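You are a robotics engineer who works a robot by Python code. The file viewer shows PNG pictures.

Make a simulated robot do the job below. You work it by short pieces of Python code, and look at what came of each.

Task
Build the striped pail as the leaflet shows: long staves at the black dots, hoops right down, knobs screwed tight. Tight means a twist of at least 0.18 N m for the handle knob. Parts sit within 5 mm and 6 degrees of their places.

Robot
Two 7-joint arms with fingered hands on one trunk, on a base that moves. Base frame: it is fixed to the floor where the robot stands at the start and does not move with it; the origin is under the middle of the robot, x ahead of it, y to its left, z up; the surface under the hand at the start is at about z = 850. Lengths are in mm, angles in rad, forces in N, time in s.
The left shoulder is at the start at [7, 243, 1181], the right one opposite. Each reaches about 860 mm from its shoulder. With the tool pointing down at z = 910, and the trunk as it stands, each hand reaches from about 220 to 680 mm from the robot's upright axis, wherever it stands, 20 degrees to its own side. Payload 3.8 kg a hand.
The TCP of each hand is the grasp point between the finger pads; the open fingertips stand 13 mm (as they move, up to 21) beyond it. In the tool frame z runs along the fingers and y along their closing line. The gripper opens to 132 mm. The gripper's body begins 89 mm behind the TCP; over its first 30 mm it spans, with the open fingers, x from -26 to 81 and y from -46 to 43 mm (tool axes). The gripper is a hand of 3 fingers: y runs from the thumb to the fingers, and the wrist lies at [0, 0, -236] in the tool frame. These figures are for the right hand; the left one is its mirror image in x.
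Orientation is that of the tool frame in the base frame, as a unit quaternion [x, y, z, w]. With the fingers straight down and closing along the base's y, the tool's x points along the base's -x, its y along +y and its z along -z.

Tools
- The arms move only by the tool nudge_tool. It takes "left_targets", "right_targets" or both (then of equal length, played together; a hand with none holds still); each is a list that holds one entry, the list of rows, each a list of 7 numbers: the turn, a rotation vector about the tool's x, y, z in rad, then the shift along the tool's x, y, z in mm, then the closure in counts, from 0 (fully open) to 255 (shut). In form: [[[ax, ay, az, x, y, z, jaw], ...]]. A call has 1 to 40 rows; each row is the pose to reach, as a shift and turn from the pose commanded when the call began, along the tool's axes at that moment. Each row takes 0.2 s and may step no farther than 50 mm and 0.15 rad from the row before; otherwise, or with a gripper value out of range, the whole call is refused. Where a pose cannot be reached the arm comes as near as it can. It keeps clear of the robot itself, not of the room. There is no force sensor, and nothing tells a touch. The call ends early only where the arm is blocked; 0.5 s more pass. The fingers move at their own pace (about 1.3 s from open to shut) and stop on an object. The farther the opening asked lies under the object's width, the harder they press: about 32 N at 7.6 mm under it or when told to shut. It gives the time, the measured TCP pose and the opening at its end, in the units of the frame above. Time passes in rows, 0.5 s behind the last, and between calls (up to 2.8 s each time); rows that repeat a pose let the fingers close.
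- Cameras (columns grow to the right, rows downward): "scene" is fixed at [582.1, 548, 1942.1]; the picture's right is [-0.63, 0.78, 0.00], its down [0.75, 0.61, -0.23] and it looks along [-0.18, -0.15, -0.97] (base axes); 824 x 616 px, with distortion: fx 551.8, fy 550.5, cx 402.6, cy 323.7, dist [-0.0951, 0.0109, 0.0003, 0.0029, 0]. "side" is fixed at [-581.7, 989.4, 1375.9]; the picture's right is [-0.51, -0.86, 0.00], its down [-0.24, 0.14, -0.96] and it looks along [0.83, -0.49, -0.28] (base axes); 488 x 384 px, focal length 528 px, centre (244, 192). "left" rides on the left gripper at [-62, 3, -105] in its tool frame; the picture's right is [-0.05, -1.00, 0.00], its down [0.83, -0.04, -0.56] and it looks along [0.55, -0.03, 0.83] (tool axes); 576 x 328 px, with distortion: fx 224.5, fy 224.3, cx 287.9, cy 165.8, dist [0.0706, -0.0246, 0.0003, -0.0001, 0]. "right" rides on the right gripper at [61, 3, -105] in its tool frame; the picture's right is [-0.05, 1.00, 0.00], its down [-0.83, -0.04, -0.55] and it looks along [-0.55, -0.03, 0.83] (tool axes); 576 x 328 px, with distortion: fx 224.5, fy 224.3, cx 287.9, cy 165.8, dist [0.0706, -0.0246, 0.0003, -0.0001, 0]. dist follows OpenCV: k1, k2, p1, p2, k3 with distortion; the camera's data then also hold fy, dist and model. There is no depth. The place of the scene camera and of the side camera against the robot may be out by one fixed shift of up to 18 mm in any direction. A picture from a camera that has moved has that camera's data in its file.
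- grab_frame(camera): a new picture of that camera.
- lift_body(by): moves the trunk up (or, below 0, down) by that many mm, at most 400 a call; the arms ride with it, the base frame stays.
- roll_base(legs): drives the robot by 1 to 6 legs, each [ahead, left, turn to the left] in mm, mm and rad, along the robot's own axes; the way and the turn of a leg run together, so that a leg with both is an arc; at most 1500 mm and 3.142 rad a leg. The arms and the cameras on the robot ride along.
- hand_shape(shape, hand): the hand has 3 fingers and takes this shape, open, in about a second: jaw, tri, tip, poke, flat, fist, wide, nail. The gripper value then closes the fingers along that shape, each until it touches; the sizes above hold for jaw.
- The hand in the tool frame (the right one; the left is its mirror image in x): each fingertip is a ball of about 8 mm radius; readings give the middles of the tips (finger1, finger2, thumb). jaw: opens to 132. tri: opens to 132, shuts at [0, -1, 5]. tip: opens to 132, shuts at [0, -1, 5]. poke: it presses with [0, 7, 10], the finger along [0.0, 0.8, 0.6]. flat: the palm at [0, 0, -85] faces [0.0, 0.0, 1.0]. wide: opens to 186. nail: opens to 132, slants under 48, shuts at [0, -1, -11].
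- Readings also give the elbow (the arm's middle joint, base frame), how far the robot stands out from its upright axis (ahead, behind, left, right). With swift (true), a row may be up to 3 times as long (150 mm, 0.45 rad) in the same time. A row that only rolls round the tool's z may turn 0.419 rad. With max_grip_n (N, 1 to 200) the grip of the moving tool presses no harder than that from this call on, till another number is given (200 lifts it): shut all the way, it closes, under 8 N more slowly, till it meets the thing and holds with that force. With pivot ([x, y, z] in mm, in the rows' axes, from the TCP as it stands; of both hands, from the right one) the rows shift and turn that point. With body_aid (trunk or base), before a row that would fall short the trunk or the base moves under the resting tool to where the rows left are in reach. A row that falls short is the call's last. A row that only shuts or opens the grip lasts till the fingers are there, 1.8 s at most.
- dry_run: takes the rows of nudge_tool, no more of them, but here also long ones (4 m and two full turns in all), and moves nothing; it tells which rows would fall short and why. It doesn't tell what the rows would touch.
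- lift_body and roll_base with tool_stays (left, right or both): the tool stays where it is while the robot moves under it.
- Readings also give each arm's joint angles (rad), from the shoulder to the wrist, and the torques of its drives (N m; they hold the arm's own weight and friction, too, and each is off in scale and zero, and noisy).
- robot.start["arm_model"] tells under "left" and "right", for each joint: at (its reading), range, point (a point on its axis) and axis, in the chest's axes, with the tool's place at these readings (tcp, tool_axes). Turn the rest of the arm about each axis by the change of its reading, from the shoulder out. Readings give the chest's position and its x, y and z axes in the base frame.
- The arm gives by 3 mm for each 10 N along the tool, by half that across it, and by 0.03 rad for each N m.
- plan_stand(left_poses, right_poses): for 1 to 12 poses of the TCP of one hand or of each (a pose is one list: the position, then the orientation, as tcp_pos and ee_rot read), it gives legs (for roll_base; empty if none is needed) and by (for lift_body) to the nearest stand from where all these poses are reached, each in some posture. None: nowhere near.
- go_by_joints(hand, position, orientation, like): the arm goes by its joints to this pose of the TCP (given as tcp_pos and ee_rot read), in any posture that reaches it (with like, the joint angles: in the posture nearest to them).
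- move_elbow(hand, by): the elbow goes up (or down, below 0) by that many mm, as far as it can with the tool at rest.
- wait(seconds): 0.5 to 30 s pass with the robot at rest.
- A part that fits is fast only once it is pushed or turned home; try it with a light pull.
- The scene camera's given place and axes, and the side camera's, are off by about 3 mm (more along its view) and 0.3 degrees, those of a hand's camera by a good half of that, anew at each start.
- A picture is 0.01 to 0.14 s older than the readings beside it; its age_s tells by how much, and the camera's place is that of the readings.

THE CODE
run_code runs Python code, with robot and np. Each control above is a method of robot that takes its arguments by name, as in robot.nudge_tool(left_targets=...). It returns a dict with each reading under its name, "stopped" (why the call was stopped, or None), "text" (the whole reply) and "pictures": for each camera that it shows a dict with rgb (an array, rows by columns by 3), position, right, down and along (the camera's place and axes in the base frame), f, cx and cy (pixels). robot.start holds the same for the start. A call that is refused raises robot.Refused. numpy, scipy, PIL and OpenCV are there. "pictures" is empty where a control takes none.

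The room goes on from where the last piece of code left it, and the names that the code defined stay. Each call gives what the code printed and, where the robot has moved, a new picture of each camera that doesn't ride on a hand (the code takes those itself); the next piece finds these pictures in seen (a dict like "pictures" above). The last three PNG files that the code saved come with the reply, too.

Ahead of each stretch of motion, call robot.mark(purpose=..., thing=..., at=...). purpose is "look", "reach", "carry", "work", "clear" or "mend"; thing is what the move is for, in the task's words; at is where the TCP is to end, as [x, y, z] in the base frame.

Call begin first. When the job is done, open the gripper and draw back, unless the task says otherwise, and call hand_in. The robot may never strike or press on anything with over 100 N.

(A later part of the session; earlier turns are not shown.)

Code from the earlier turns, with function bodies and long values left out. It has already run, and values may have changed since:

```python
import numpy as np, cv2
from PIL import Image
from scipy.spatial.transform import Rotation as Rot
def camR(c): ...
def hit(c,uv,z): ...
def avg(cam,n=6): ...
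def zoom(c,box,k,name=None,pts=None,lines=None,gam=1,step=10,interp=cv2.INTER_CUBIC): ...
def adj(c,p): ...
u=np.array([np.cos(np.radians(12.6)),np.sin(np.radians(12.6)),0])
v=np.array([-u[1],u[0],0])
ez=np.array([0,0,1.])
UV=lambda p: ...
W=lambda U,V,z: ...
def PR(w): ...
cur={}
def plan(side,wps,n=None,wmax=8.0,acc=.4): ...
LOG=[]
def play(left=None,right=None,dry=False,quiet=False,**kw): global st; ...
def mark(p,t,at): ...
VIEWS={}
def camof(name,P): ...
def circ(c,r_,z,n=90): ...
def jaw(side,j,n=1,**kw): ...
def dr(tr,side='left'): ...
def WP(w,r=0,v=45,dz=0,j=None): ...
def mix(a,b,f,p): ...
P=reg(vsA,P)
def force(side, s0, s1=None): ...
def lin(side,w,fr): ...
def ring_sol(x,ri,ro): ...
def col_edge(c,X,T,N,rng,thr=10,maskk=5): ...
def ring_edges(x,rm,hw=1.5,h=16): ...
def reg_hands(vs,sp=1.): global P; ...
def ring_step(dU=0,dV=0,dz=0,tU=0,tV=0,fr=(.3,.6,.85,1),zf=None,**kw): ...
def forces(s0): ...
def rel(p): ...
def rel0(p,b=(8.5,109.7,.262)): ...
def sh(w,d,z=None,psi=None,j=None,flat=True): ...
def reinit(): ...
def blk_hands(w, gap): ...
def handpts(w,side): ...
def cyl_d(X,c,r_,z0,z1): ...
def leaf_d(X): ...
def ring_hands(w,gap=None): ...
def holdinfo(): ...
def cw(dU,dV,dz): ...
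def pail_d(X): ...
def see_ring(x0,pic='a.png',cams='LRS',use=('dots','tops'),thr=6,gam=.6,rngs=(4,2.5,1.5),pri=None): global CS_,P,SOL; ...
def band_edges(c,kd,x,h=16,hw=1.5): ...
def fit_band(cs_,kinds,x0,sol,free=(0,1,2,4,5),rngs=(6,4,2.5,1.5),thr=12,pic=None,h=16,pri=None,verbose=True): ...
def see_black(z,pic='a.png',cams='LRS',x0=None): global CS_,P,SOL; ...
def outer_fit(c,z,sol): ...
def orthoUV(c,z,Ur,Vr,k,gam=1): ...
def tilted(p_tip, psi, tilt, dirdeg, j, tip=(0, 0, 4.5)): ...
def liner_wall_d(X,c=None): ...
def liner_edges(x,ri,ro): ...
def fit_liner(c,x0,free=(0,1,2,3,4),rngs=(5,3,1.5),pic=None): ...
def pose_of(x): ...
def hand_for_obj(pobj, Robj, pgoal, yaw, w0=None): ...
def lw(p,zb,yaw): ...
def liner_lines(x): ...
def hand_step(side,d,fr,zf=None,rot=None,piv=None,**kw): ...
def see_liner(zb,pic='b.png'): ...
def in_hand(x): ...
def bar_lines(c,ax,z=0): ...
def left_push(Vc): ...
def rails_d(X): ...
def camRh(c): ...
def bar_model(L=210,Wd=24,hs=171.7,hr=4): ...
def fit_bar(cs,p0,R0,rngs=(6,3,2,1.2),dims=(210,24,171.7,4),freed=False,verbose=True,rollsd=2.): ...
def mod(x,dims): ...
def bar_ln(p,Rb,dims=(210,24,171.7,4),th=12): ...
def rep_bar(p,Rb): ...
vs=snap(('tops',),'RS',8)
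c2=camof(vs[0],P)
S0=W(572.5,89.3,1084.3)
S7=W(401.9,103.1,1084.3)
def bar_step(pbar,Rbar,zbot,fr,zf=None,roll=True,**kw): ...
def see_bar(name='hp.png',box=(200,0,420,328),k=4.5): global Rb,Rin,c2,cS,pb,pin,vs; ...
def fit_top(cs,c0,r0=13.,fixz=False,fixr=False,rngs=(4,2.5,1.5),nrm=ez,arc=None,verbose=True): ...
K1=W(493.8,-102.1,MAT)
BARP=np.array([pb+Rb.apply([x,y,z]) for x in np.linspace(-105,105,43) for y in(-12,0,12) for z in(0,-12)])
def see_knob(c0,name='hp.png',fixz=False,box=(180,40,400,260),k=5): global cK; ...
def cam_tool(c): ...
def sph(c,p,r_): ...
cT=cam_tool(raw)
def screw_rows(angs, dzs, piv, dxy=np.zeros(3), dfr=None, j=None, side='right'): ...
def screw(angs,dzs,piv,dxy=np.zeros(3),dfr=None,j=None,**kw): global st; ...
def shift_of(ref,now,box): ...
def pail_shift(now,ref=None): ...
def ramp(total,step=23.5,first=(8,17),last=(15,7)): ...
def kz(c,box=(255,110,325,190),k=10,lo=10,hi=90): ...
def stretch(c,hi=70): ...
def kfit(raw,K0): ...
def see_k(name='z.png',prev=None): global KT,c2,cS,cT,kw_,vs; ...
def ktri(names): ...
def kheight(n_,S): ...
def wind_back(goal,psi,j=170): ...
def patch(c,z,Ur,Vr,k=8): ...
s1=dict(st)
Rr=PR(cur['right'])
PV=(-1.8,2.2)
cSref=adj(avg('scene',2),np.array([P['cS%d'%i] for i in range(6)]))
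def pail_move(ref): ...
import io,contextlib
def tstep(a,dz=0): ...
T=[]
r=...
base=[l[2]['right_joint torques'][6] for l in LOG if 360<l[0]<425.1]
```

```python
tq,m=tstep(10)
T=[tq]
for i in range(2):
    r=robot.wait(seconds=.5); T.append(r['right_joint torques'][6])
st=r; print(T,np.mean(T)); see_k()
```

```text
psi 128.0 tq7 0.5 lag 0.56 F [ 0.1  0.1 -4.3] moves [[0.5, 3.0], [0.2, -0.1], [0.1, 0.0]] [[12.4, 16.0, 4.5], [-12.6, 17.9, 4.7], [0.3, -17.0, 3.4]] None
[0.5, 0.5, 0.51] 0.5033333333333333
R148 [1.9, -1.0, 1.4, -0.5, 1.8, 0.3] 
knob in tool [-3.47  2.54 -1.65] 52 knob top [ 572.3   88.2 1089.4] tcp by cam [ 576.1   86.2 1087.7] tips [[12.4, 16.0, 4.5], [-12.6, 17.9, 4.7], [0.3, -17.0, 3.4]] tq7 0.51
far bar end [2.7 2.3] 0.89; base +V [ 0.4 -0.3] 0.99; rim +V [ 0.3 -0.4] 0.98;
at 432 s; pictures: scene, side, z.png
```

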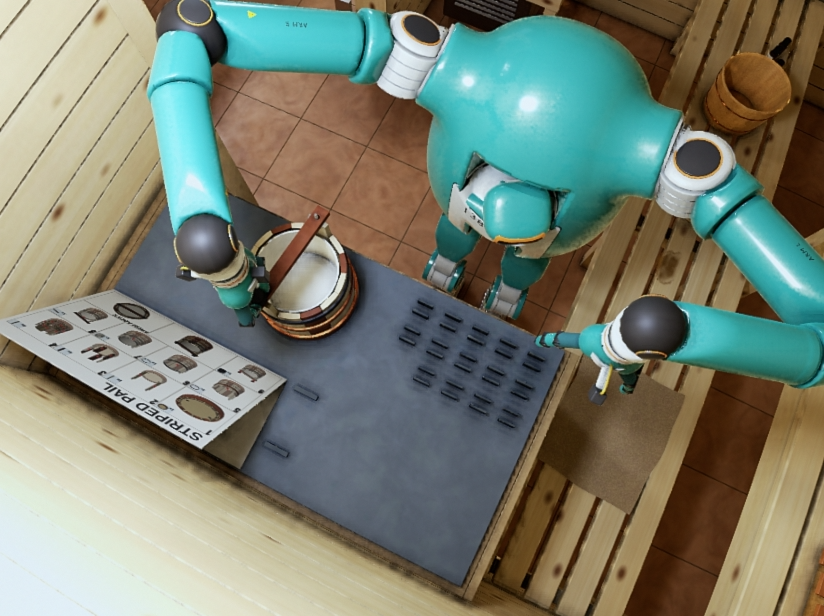

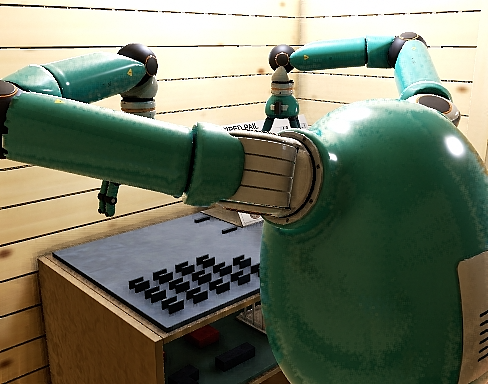

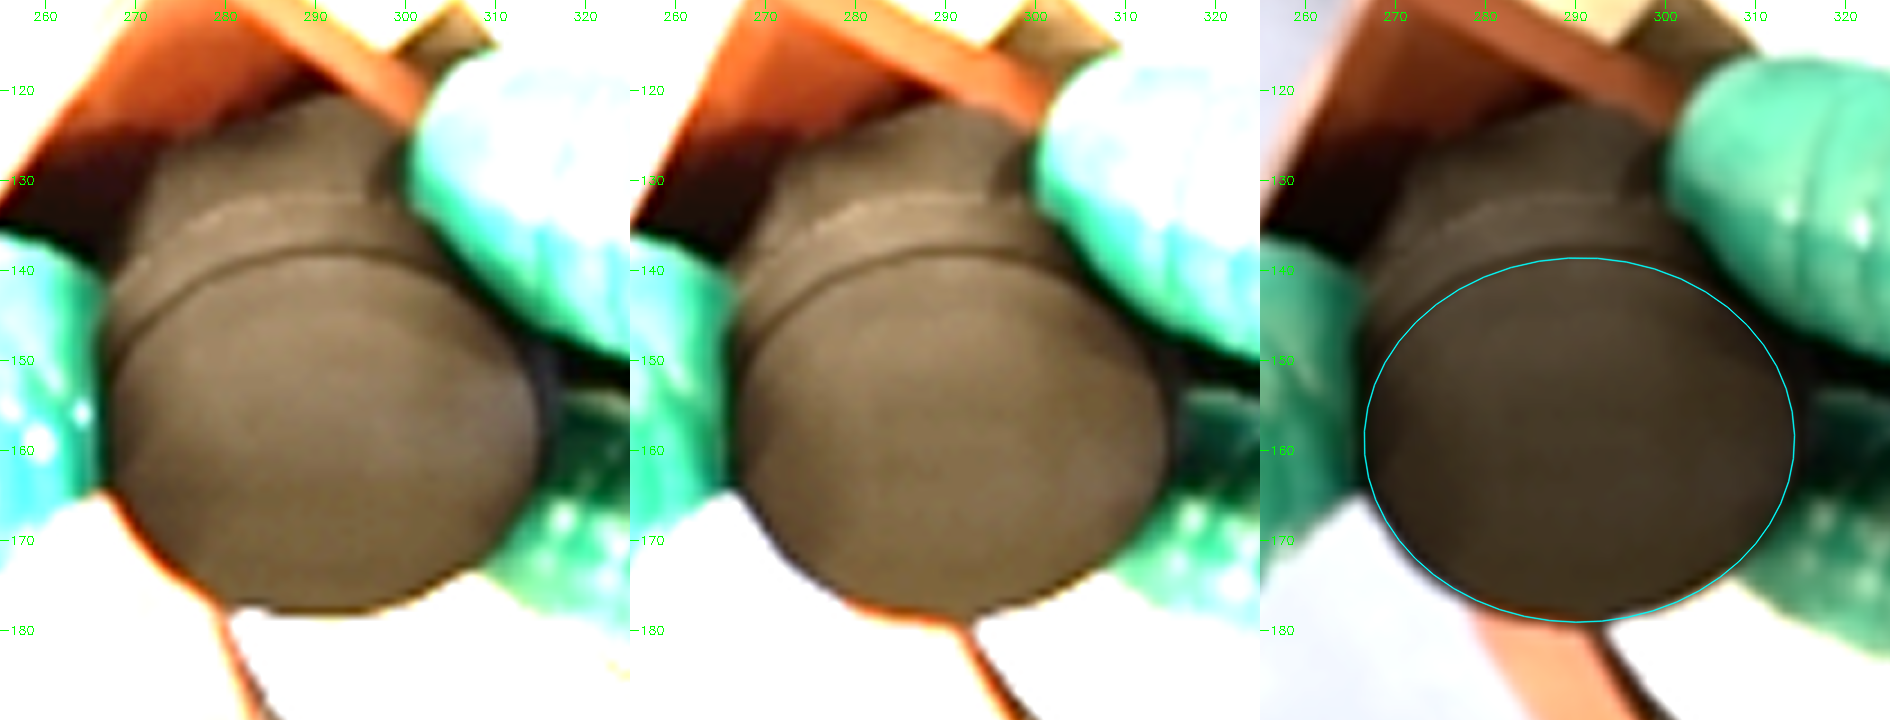

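```python
w0=cur['right'].copy(); wo=w0.copy(); wo[6]=170
wk=np.r_[K1+ez*16.5-u*1.0+v*.5,228,0,0,160]
a=wo.copy(); a[2]=1116
b=mix(w0,wk,.45,W(548,-10,1112)); b[4:6]=0; b[6]=160
c_=mix(w0,wk,.85,W(500,-100,985)); c_[4:6]=0; c_[6]=160
d_=wk.copy(); d_[2]+=35
wk2=wk.copy(); wk2[2]+=9
save=cur['right'].copy(); cur['right']=wo
trK=plan('right',[WP(a,r=12,v=22),WP(b,r=55,v=42),WP(c_,r=45,v=42),WP(d_,r=8,v=32),WP(wk2,v=18)])
cur['right']=save
def clr(tr,knob=False):
    for w in tr:
        H,rr=handpts(w,'right')
        if knob: H=np.r_[H,[w[:3]-ez*8]]; rr=np.r_[rr,16]
        print(UV(w[:3]),w[3].round(0),'pail',(pail_d(H)-rr).min().round(0),'bar',(np.linalg.norm(H[:,None]-BARP[None],axis=2).min(1)-rr).min().round(0),'knob0',(cyl_d(H,S0,14,1072,1091)-rr).min().round(0),'leaf',(leaf_d(H)-rr).min().round(0))
clr(trK)
test=list(trK[::2])+[wk,np.r_[W(480,-80,1000),255,0,0,160],np.r_[W(440,10,1122),295,0,0,160],np.r_[W(419,83,1109),320,0,0,160],np.r_[W(402,103,1100),320,0,0,160]]+[np.r_[W(402,103,1086),p,0,0,160] for p in(320,280,240,200,160,120,80,40,0)]
print(play(right=np.array(test),dry=True))
```

```text
[ 574.1   87.5 1088.3] 128.0 pail 18.0 bar 5.0 knob0 8.0 leaf 133.0
[ 574.1   87.5 1101.2] 128.0 pail 20.0 bar 17.0 knob0 9.0 leaf 137.0
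[ 571.3   77.1 1115.5] 133.0 pail 24.0 bar 31.0 knob0 14.0 leaf 148.0
[ 566.7   60.  1114.9] 141.0 pail 21.0 bar 30.0 knob0 12.0 leaf 155.0
[ 562.2   42.9 1114.2] 149.0 pail 24.0 bar 31.0 knob0 14.0 leaf 163.0
[ 557.4   25.8 1112.7] 156.0 pail 32.0 bar 36.0 knob0 21.0 leaf 171.0
[ 552.1    8.6 1108.2] 164.0 pail 43.0 bar 43.0 knob0 32.0 leaf 178.0
[ 546.    -8.8 1099.8] 172.0 pail 51.0 bar 52.0 knob0 41.0 leaf 178.0
[ 538.7  -26.2 1085.9] 180.0 pail 60.0 bar 60.0 knob0 53.0 leaf 173.0
[ 529.9  -43.9 1064.2] 188.0 pail 46.0 bar 67.0 knob0 64.0 leaf 168.0
[ 520.4  -61.7 1039.1] 196.0 pail 34.0 bar 78.0 knob0 85.0 leaf 166.0
[ 511.   -79.3 1013.9] 204.0 pail 35.0 bar 97.0 knob0 110.0 leaf 167.0
[502.7 -93.5 986.2] 212.0 pail 37.0 bar 117.0 knob0 132.0 leaf 166.0
[ 497.  -100.6  954.2] 219.0 pail 43.0 bar 134.0 knob0 132.0 leaf 163.0
[ 493.8 -101.4  922.8] 226.0 pail 48.0 bar 132.0 knob0 133.0 leaf 154.0
[ 492.8 -101.6  901.2] 228.0 pail 49.0 bar 136.0 knob0 140.0 leaf 147.0
[ 492.8 -101.6  890.7] 228.0 pail 49.0 bar 140.0 knob0 144.0 leaf 143.0
[ 492.8 -101.6  887.2] 228.0 pail 49.0 bar 142.0 knob0 146.0 leaf 142.0
every row is in reach
right fingertips at the last pose, as now bent (base frame): [[358.0, 204.0, 1082.0], [382.0, 206.0, 1081.0], [369.0, 171.0, 1083.0]]
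at 432 s; pictures: scene, side
```

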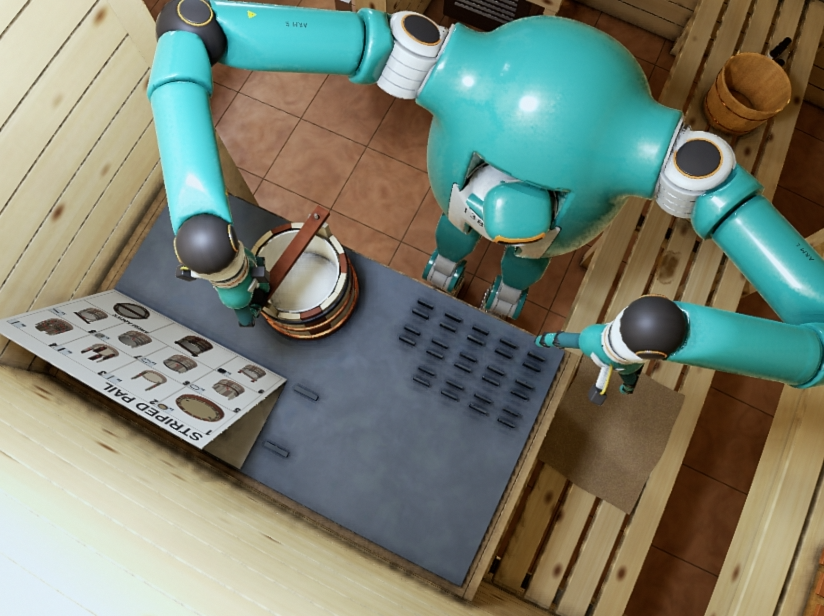

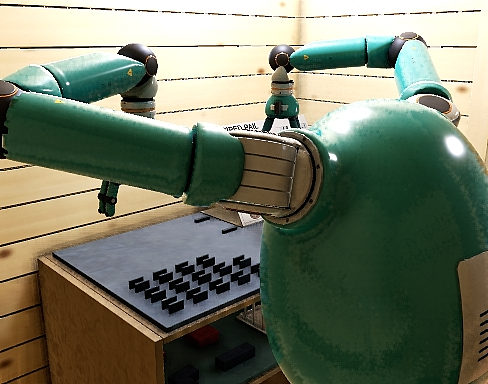

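```python
mark('clear','handle knob',cur['right'][:3]+ez*35)
r=jaw('right',170,quiet=True); print(r['right_opening'],r['right_joint torques'][6]); KT=np.array([-3.5,2.5,-2.5]); see_k()
a[2]=1120; b[2]=1114
trK=plan('right',[WP(a,r=10,v=22),WP(b,r=55,v=42),WP(c_,r=45,v=42),WP(d_,r=8,v=32),WP(wk2,v=18)])
mark('reach','handle knob',wk)
r=play(right=trK)
raw=avg('right',16); x,n,e=kfit(raw,(-2,2,8)); print(x.round(2),n,e)
xo=fit_top([cam_tool(raw)],x,12.8,fixr=True,rngs=(3,1.5),verbose=False); print(xo.round(2))
xk=see_knob(K1+ez*18.5)
```

```text
46.9 0.16
R149 [3.2, -0.5, 1.6, -0.2, 1.4, 0.2] 
knob in tool [-3.42  3.06 -2.01] 68 knob top [ 572.7   88.7 1089.4] tcp by cam [ 577.    86.9 1087.4] tips [[11.9, 30.1, 4.5], [-11.3, 32.0, 3.8], [0.0, -30.7, 3.9]] tq7 0.16
far bar end [ 2.2 -0.3] 0.91; base +V [ 0.3 -0.6] 0.96; rim +V [-0.5 -1.3] 0.96; 
19 rows
t 437.8 stopped None base [30.5, 393.8, 0.24] chest [9.8, 392.8, 1184.5]
right UV [ 495.1 -101.3  888.8] err [2.2 0.8 1.6] rot [ 0.44 -0.43 -0.2 ] open 48.4 elbow [ 242.5 -155.1 1273.3] q [1.555, 1.702, -1.899, 1.787, -1.379, 1.021, -1.866]
[-2.24 -0.02  6.3 ] 51 0.12081403660505008
[-3.53 -0.1   8.95 12.8 ]
top [ 491.2 -103.6  879.4] r 12.8 n [44] res 0.12
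 in tool [-4.64 -0.43  9.36] tips [[12.0, 32.1, 5.2], [-12.3, 32.0, 4.8], [-0.3, -32.5, 3.7]]
at 438 s; pictures: scene, side, z.png, hp.png
```

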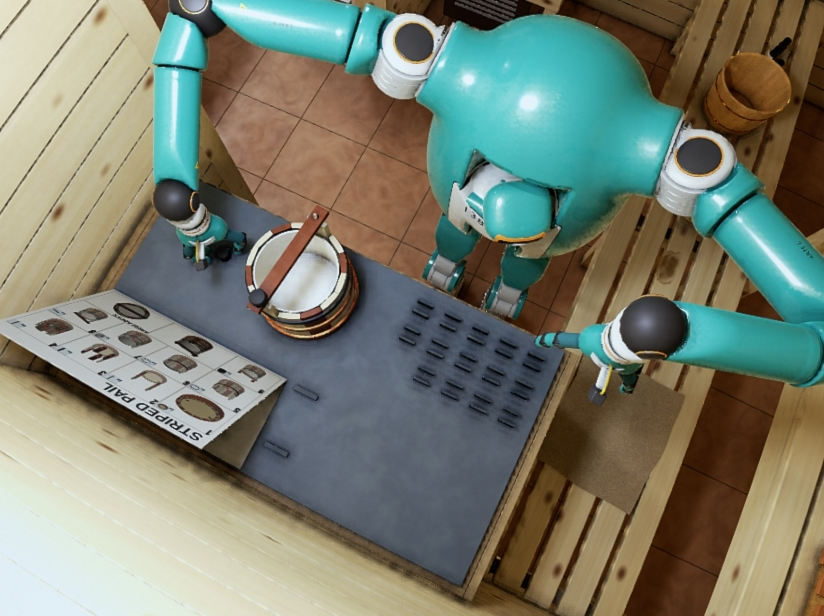

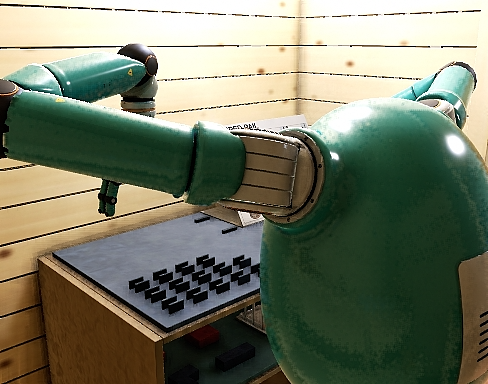

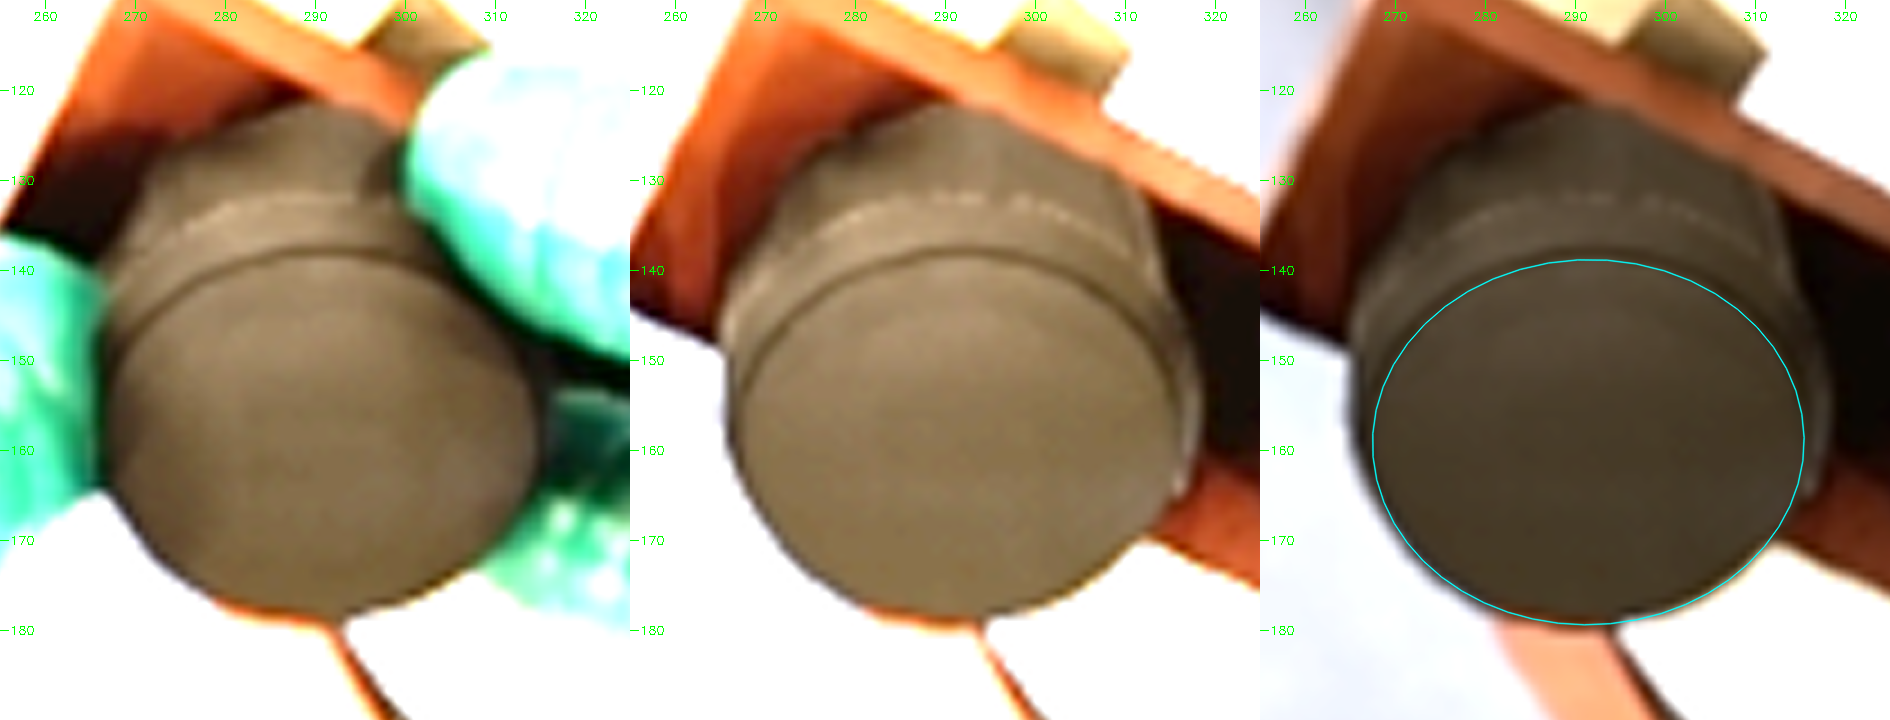

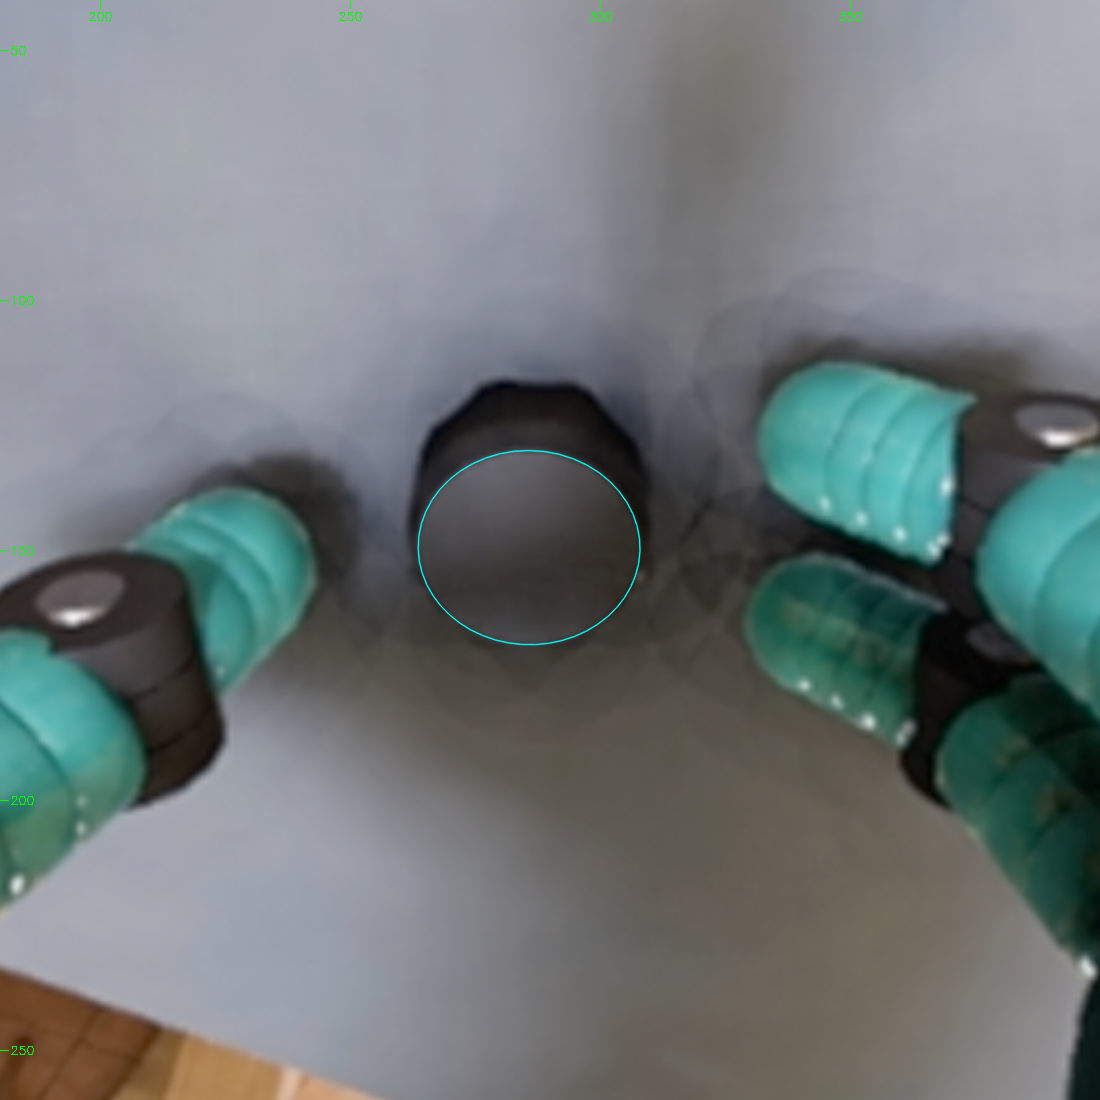

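```python
w=cur['right'].copy(); w[2]-=10.6; w[:3]+=PR(w).apply([-1.4,-2.3,0])
tr=lin('right',w,[.45,.85,1,1]); tr[:,6]=[165,172,180,255]
r=play(right=tr,max_grip_n=20)
raw=avg('right',16); x,n,e=kfit(raw,(-2,2,-2)); print(x.round(2),n,e,r['right_fingertips'])
xo=fit_top([cam_tool(raw)],x,12.8,fixr=True,rngs=(3,1.5),verbose=False); print(xo.round(2))
cSn=adj(avg('scene',8),np.array([P['cS%d'%i] for i in range(6)]))
a_=camof('S116',P) if 'S116' in VIEWS else camof('S121',P)
ga=cv2.cvtColor(camof('S122',P)['rgb'],cv2.COLOR_RGB2GRAY); gb=cv2.cvtColor(cSn['rgb'],cv2.COLOR_RGB2GRAY)
d=dict(a_); d['rgb']=np.dstack([ga,gb,gb])
Image.fromarray(np.hstack([zoom(d,(225,190,375,350),6,step=20),zoom(cSn,(225,190,375,350),6,step=20,pts=[S0,S7])])).save('hp.png')
Image.fromarray(np.hstack([kz(raw,k=9,lo=0,hi=70),zoom(stretch(cam_tool(raw),140),(255,110,325,190),9,lines=[circ(x,12.8,x[2],50)])])).save('z.png')
```

```text
4 rows
t 439.8 stopped None base [30.5, 393.8, 0.24] chest [9.9, 392.8, 1184.5]
right UV [491.5 -99.7 877. ] err [1.  1.1 0.4] rot [ 0.4  -0.33 -0.2 ] open 19.6 elbow [ 240.7 -154.3 1270.7] q [1.532, 1.695, -1.906, 1.794, -1.393, 0.991, -1.854]
[ 0.68  2.62 -6.95] 38 0.17990276934252625 [[11.0, 18.3, 5.1], [-12.4, 17.5, 5.1], [0.6, -18.0, 4.1]]
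[-1.92  2.37 -1.62 12.8 ]
at 440 s; pictures: scene, side, hp.png, z.png
```

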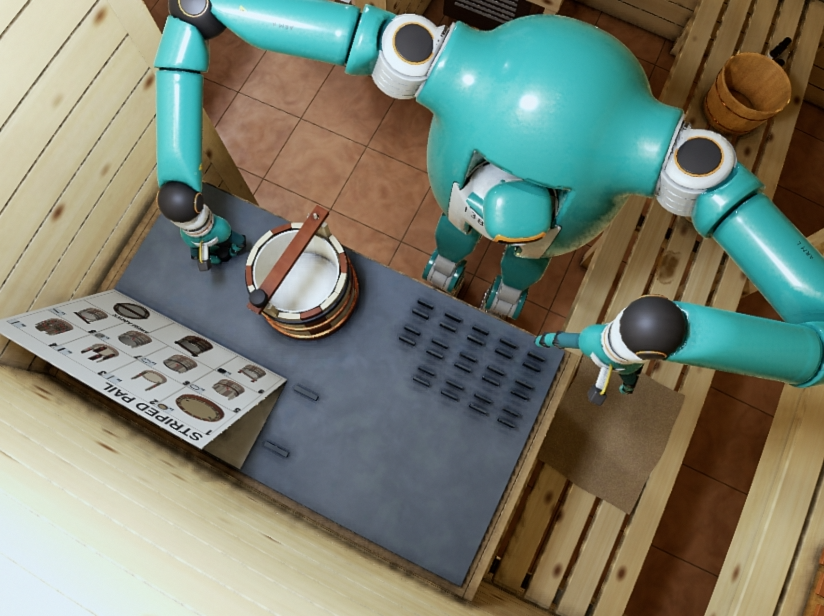

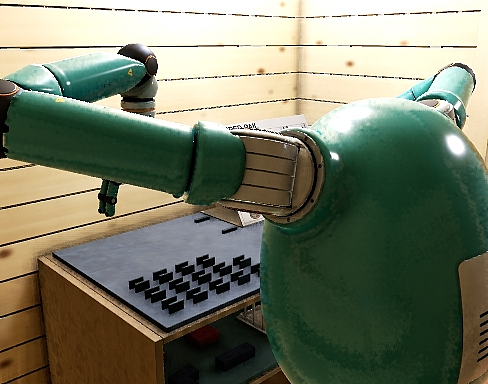

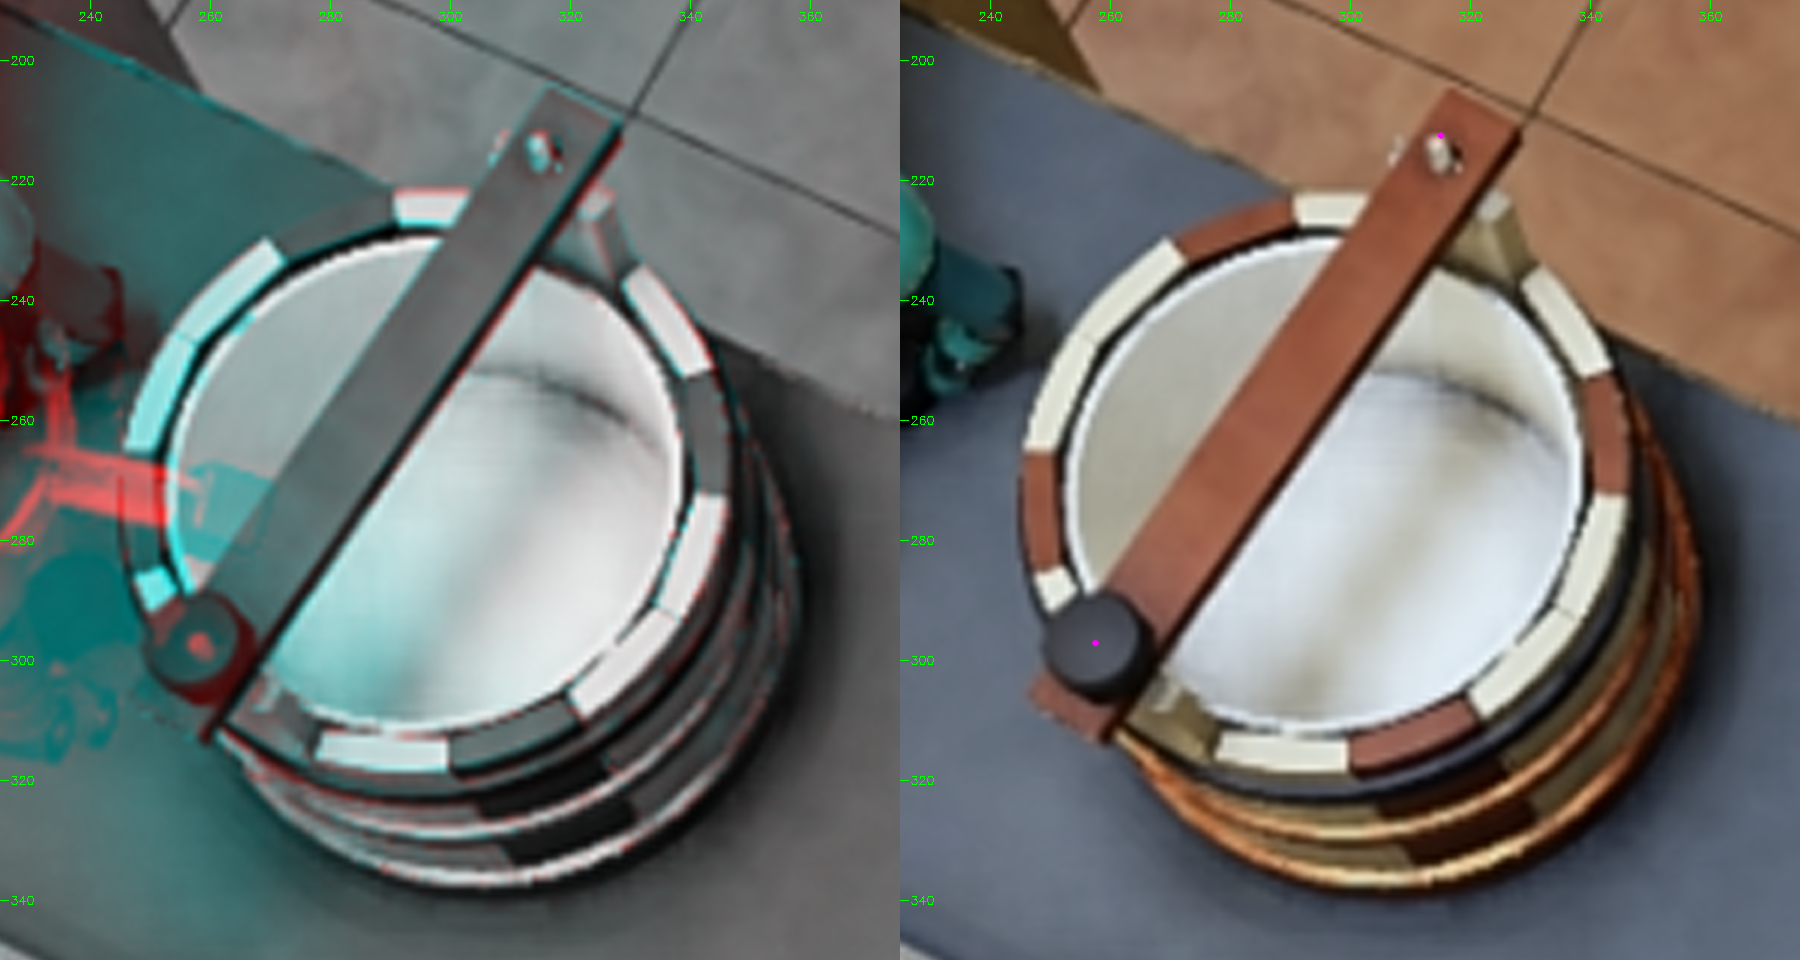

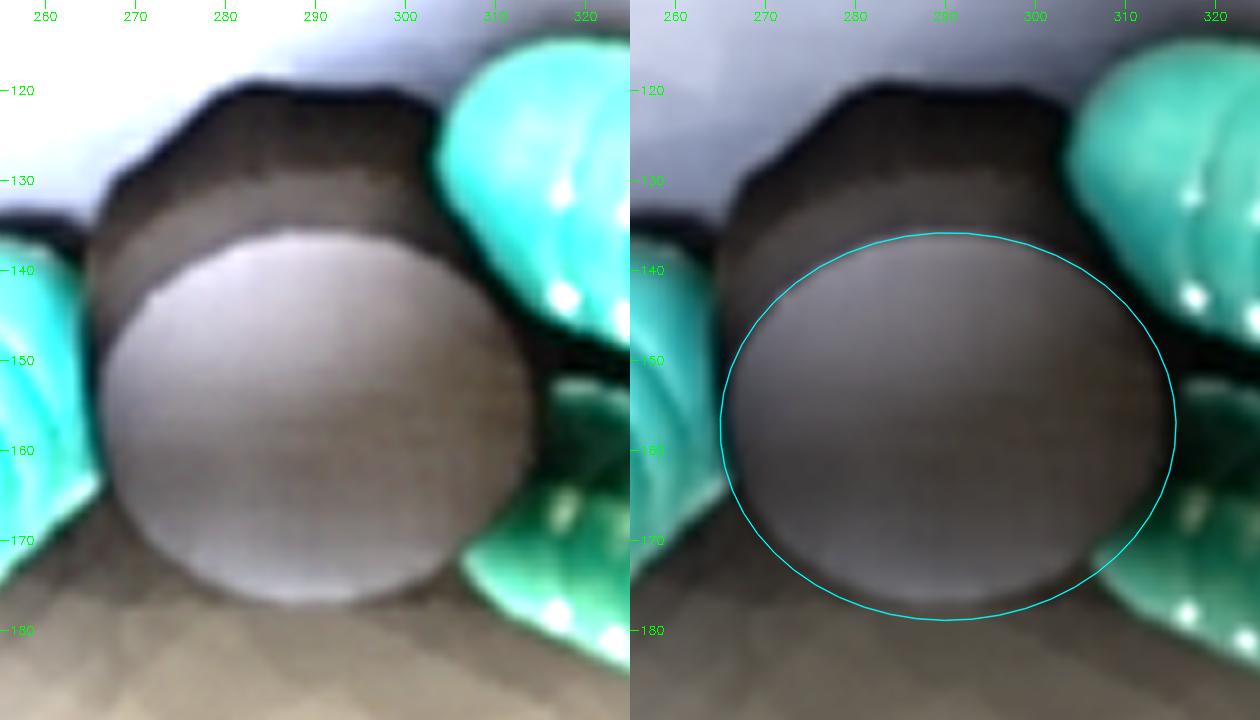

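```python
KT0=xo[:3].copy()
w0=cur['right'].copy()
S7n=W(404.2,102.6,1084.3)
ws=np.r_[S7n[:2],1108.5,318,0,0,255]; xdir=PR(ws).apply([1,0,0]); ws[:3]-=xdir*26
a=w0.copy(); a[2]+=25
b=mix(w0,ws,.25,W(482,-92,1010))
c_=mix(w0,ws,.7,W(450,-15,1124))
tr=plan('right',[WP(a,r=10,v=20),WP(b,r=40,v=42),WP(c_,r=45,v=42),WP(ws,v=28)])
print(len(tr),dr(tr,'right')); clr(tr,True)
```

```text
16 every row is in reach
[ 490.3 -100.5  880.2] 228.0 pail 50.0 bar 144.0 knob0 149.0 leaf 146.0
[ 490.3 -100.5  890.8] 228.0 pail 50.0 bar 140.0 knob0 144.0 leaf 150.0
[489.1 -99.3 917.6] 231.0 pail 51.0 bar 127.0 knob0 130.0 leaf 159.0
[486.3 -96.4 953.9] 239.0 pail 55.0 bar 113.0 knob0 115.0 leaf 171.0
[483.2 -92.5 988.9] 246.0 pail 60.0 bar 106.0 knob0 108.0 leaf 184.0
[ 478.8  -83.8 1017.4] 254.0 pail 68.0 bar 103.0 knob0 104.0 leaf 197.0
[ 473.3  -71.1 1040.9] 261.0 pail 61.0 bar 101.0 knob0 105.0 leaf 209.0
[ 467.4  -56.8 1062.1] 269.0 pail 59.0 bar 105.0 knob0 113.0 leaf 222.0
[ 461.4  -42.5 1083.3] 277.0 pail 64.0 bar 108.0 knob0 117.0 leaf 236.0
[ 455.2  -27.  1102.4] 284.0 pail 74.0 bar 95.0 knob0 110.0 leaf 249.0
[ 448.3   -8.1 1114.2] 292.0 pail 81.0 bar 81.0 knob0 104.0 leaf 259.0
[ 440.6   14.7 1118.3] 299.0 pail 75.0 bar 64.0 knob0 100.0 leaf 268.0
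[ 432.5   39.8 1115.2] 306.0 pail 52.0 bar 43.0 knob0 96.0 leaf 274.0
[ 425.2   62.7 1111.5] 313.0 pail 30.0 bar 25.0 knob0 94.0 leaf 281.0
[ 420.8   76.7 1109.3] 317.0 pail 16.0 bar 16.0 knob0 97.0 leaf 285.0
[ 419.3   81.4 1108.5] 318.0 pail 12.0 bar 13.0 knob0 98.0 leaf 286.0
at 440 s; pictures: scene, side
```

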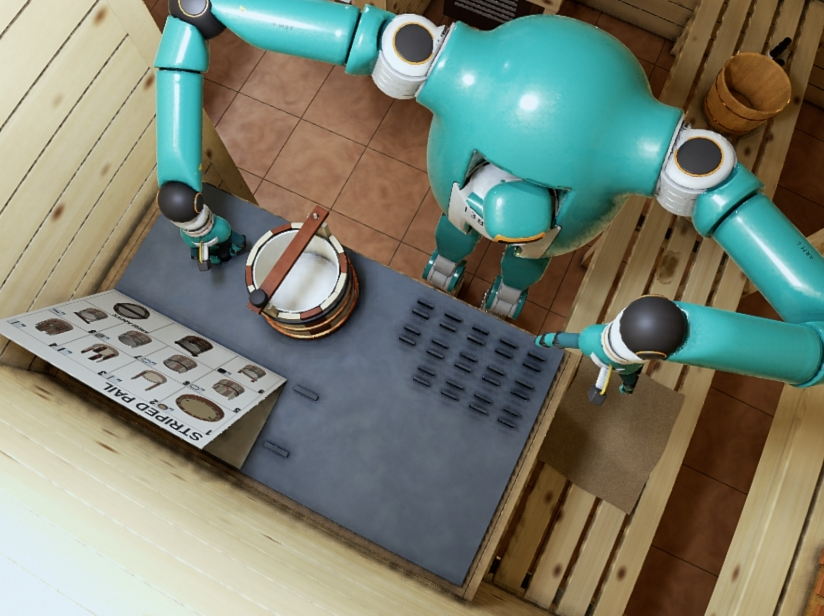

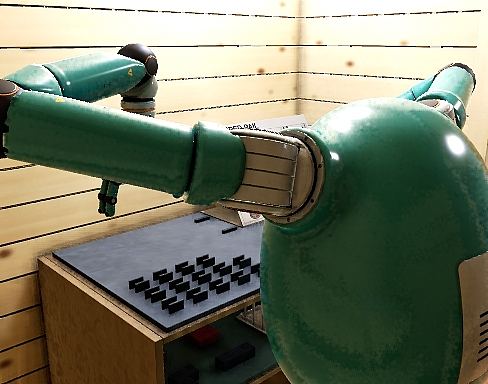

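```python
mark('carry','handle knob',np.r_[S7n[:2],1092])
r=play(right=tr)
KT=KT0.copy(); see_k()
print(fit_top([cT],KT0,12.8,fixr=True,rngs=(3,1.5),verbose=False).round(2))
zoom(c2,(230,60,350,200),8,'hp.png',step=5,gam=.7,lines=[circ(S7n,3,z,20) for z in(1072,1084.3)]);
```

```text
16 rows
t 444.0 stopped None base [30.5, 393.8, 0.24] chest [11.2, 392.8, 1184.4]
right UV [ 418.6   80.4 1107.9] err [-0.4 -1.1 -0.6] rot [-0.02 -0.36 -0.09] open 19.2 elbow [ 224.5 -145.6 1323.2] q [1.997, 1.749, -1.501, 2.278, -1.105, 1.597, -2.81]
R150 [-0.4, 1.7, 0.6, -1.5, 2.1, 0.2] 
knob in tool [-2.14  3.11 -0.82] 56 knob top [ 422.1   82.8 1109.3] tcp by cam [ 418.3   82.8 1108.5] tips [[11.0, 18.3, 5.1], [-12.4, 17.5, 5.1], [-0.2, -16.4, 3.6]] tq7 0.14
far bar end [ 3.1 -0.2] 0.57; base +V [ 0.3 -0.3] 0.99; rim +V [ 0.1 -0.4] 0.99; 
[-1.66  3.05 -2.11 12.8 ]
at 444 s; pictures: scene, side, z.png, hp.png
```

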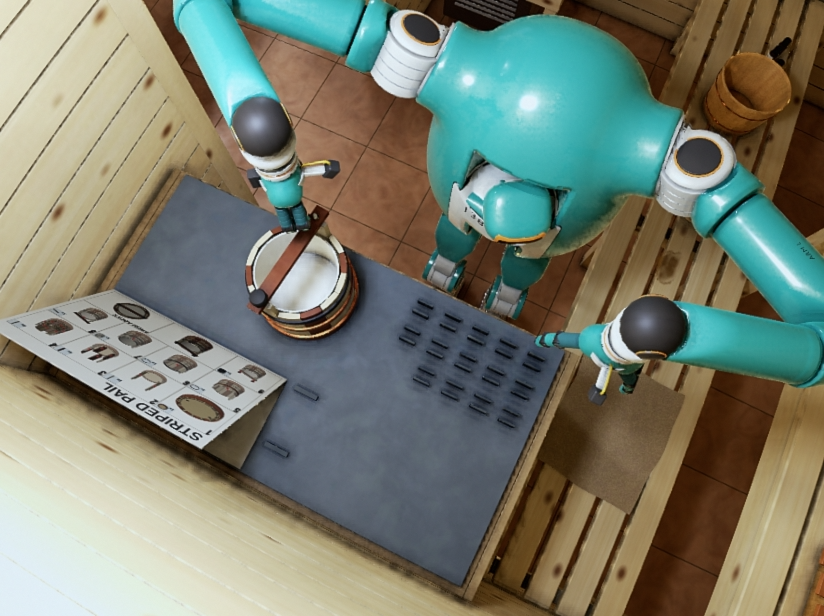

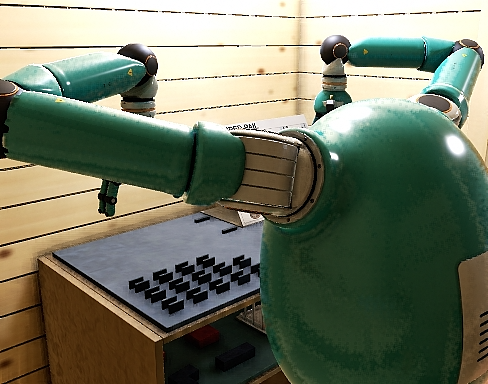

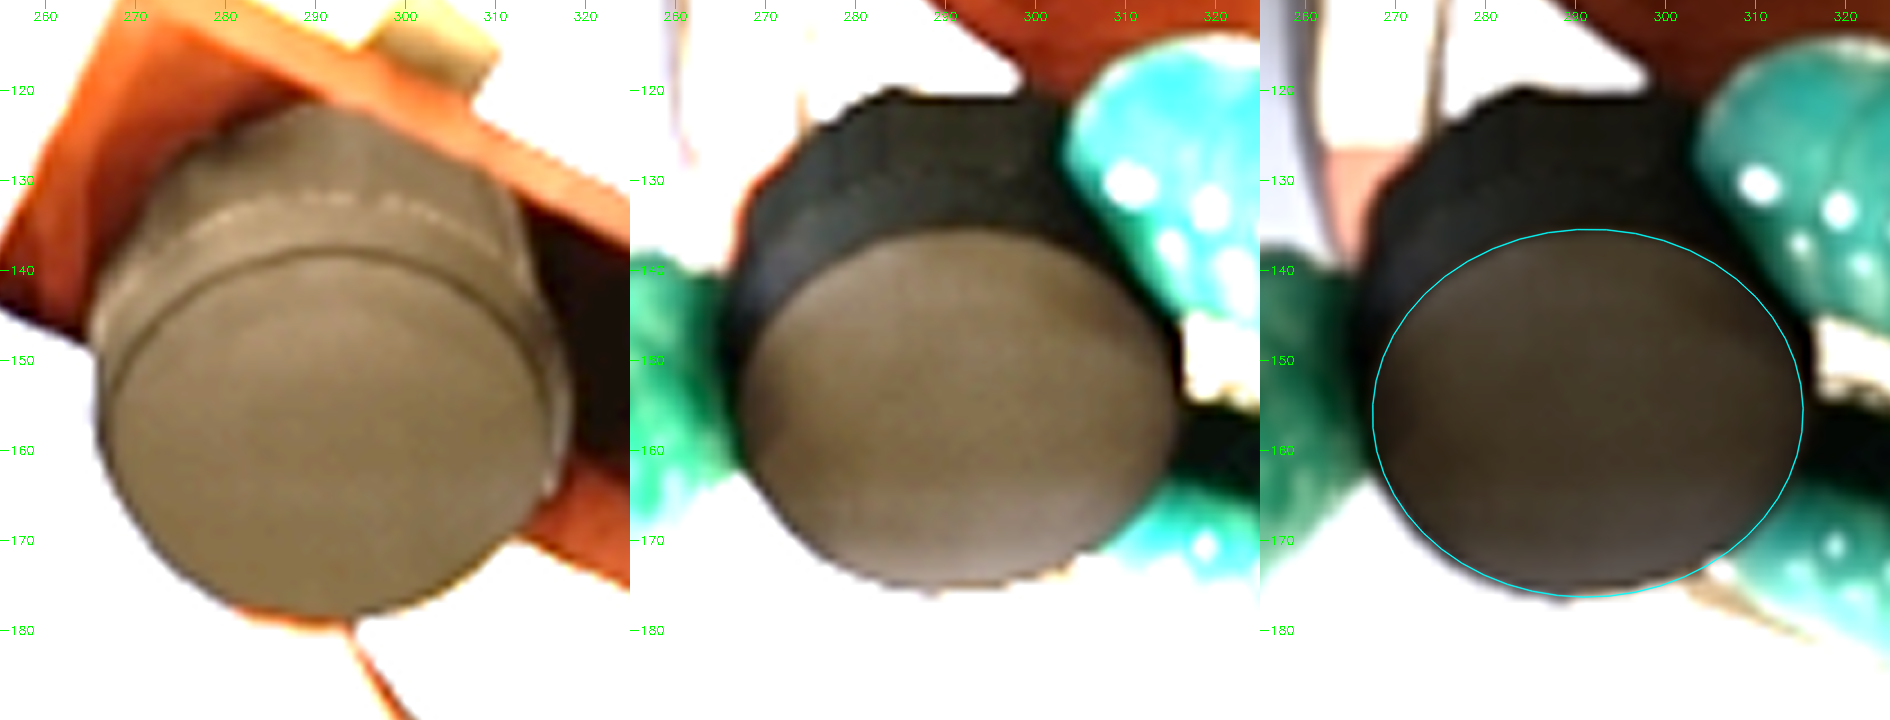

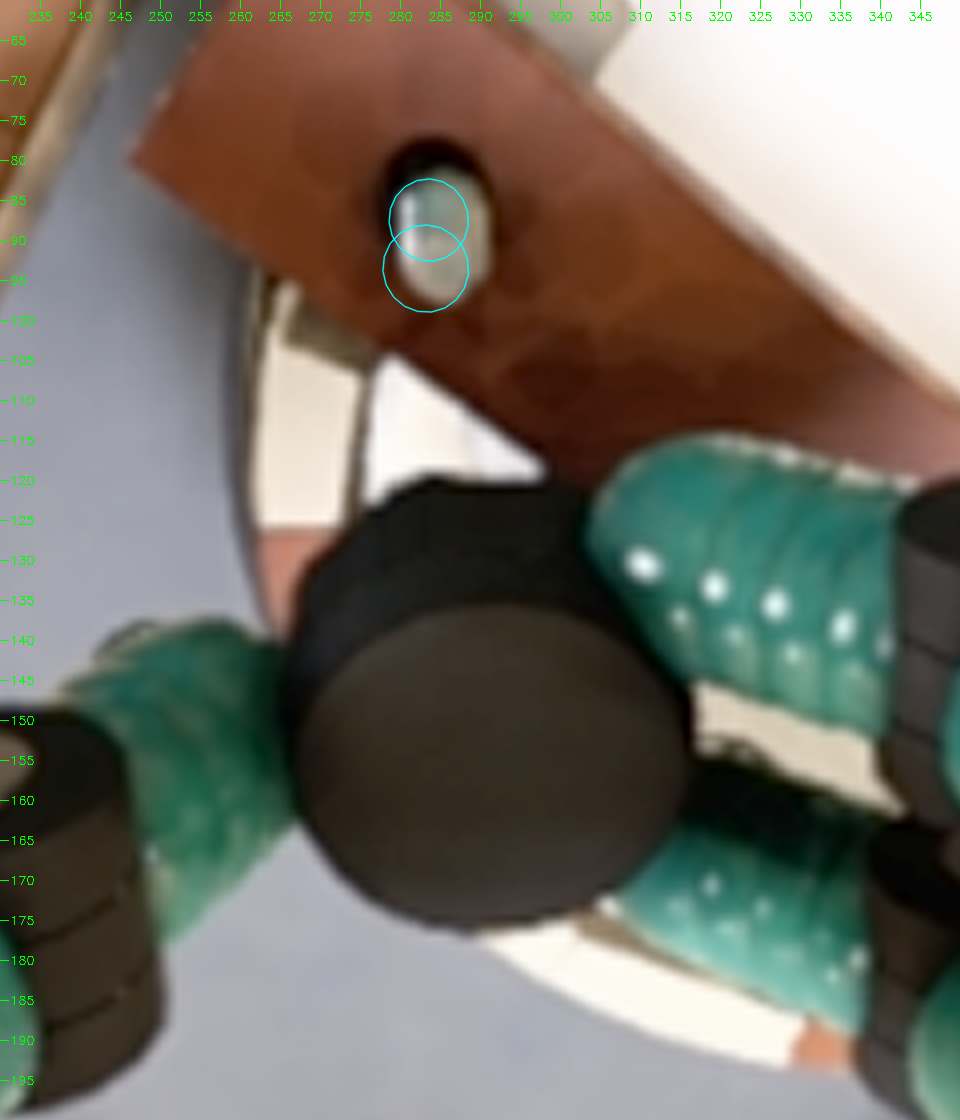

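```python
S7m=hit(c2,np.array([285.4,92.7]),1084.3); print(UV(S7m))
def knob_world(zt=-3.4):
    x,_,_=kfit(VIEWS[vs[0]]['c'],KT); rv=x-cT['position']; xt=cT['position']+rv*(zt-cT['position'][2])/rv[2]
    Rw=camR(c2).T@camR(cT); p=c2['position']+Rw@(xt-cT['position']); print('knob',xt.round(2),UV(p),'tool z',UV(Rw[:,2]*100)); return p
kp=knob_world()
d=np.r_[(S7m-kp)[:2],1086.5-(kp[2]-18.5)]; print(UV(d))
r=hand_step('right',d,[.2,.55,.85,1,1],zf=[0,.1,.4,.8,1])
see_k(); kp=knob_world(); print('off',UV(S7m-kp))
```

```text
[ 405.   103.7 1084.3]
knob [-0.56  3.15 -3.4 ] [ 421.2   84.2 1111.9] tool z [   0.3   -0.4 -100. ]
[-16.2  19.5  -6.9]
5 rows
t 445.3 stopped None base [30.5, 393.8, 0.24] chest [11.2, 392.8, 1184.4]
right UV [ 403.2  100.4 1101.7] err [ 0.2 -0.5  0.1] rot [-0.16 -0.43 -0.09] open 19.2 elbow [ 228.8 -142.4 1325. ] q [1.998, 1.728, -1.484, 2.353, -1.091, 1.567, -2.717]
R151 [-0.9, 1.5, 3.1, -2.7, 2.1, 0.3] 
knob in tool [-2.02  3.08 -1.11] 52 knob top [ 405.7  102.8 1105.1] tcp by cam [ 402.   102.6 1104. ] tips [[11.0, 18.3, 5.1], [-12.4, 17.5, 5.1], [-0.2, -16.4, 3.6]] tq7 0.1
far bar end [-7.6 -2.2] 0.25; base +V [ 0.3 -0.3] 0.99; rim +V [-0.1 -0.4] 0.99; 
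knob [-0.61  3.11 -3.4 ] [ 404.9  104.  1107.4] tool z [   0.3   -0.4 -100. ]
off [  0.1  -0.3 -23.1]
at 445 s; pictures: scene, side, z.png
```

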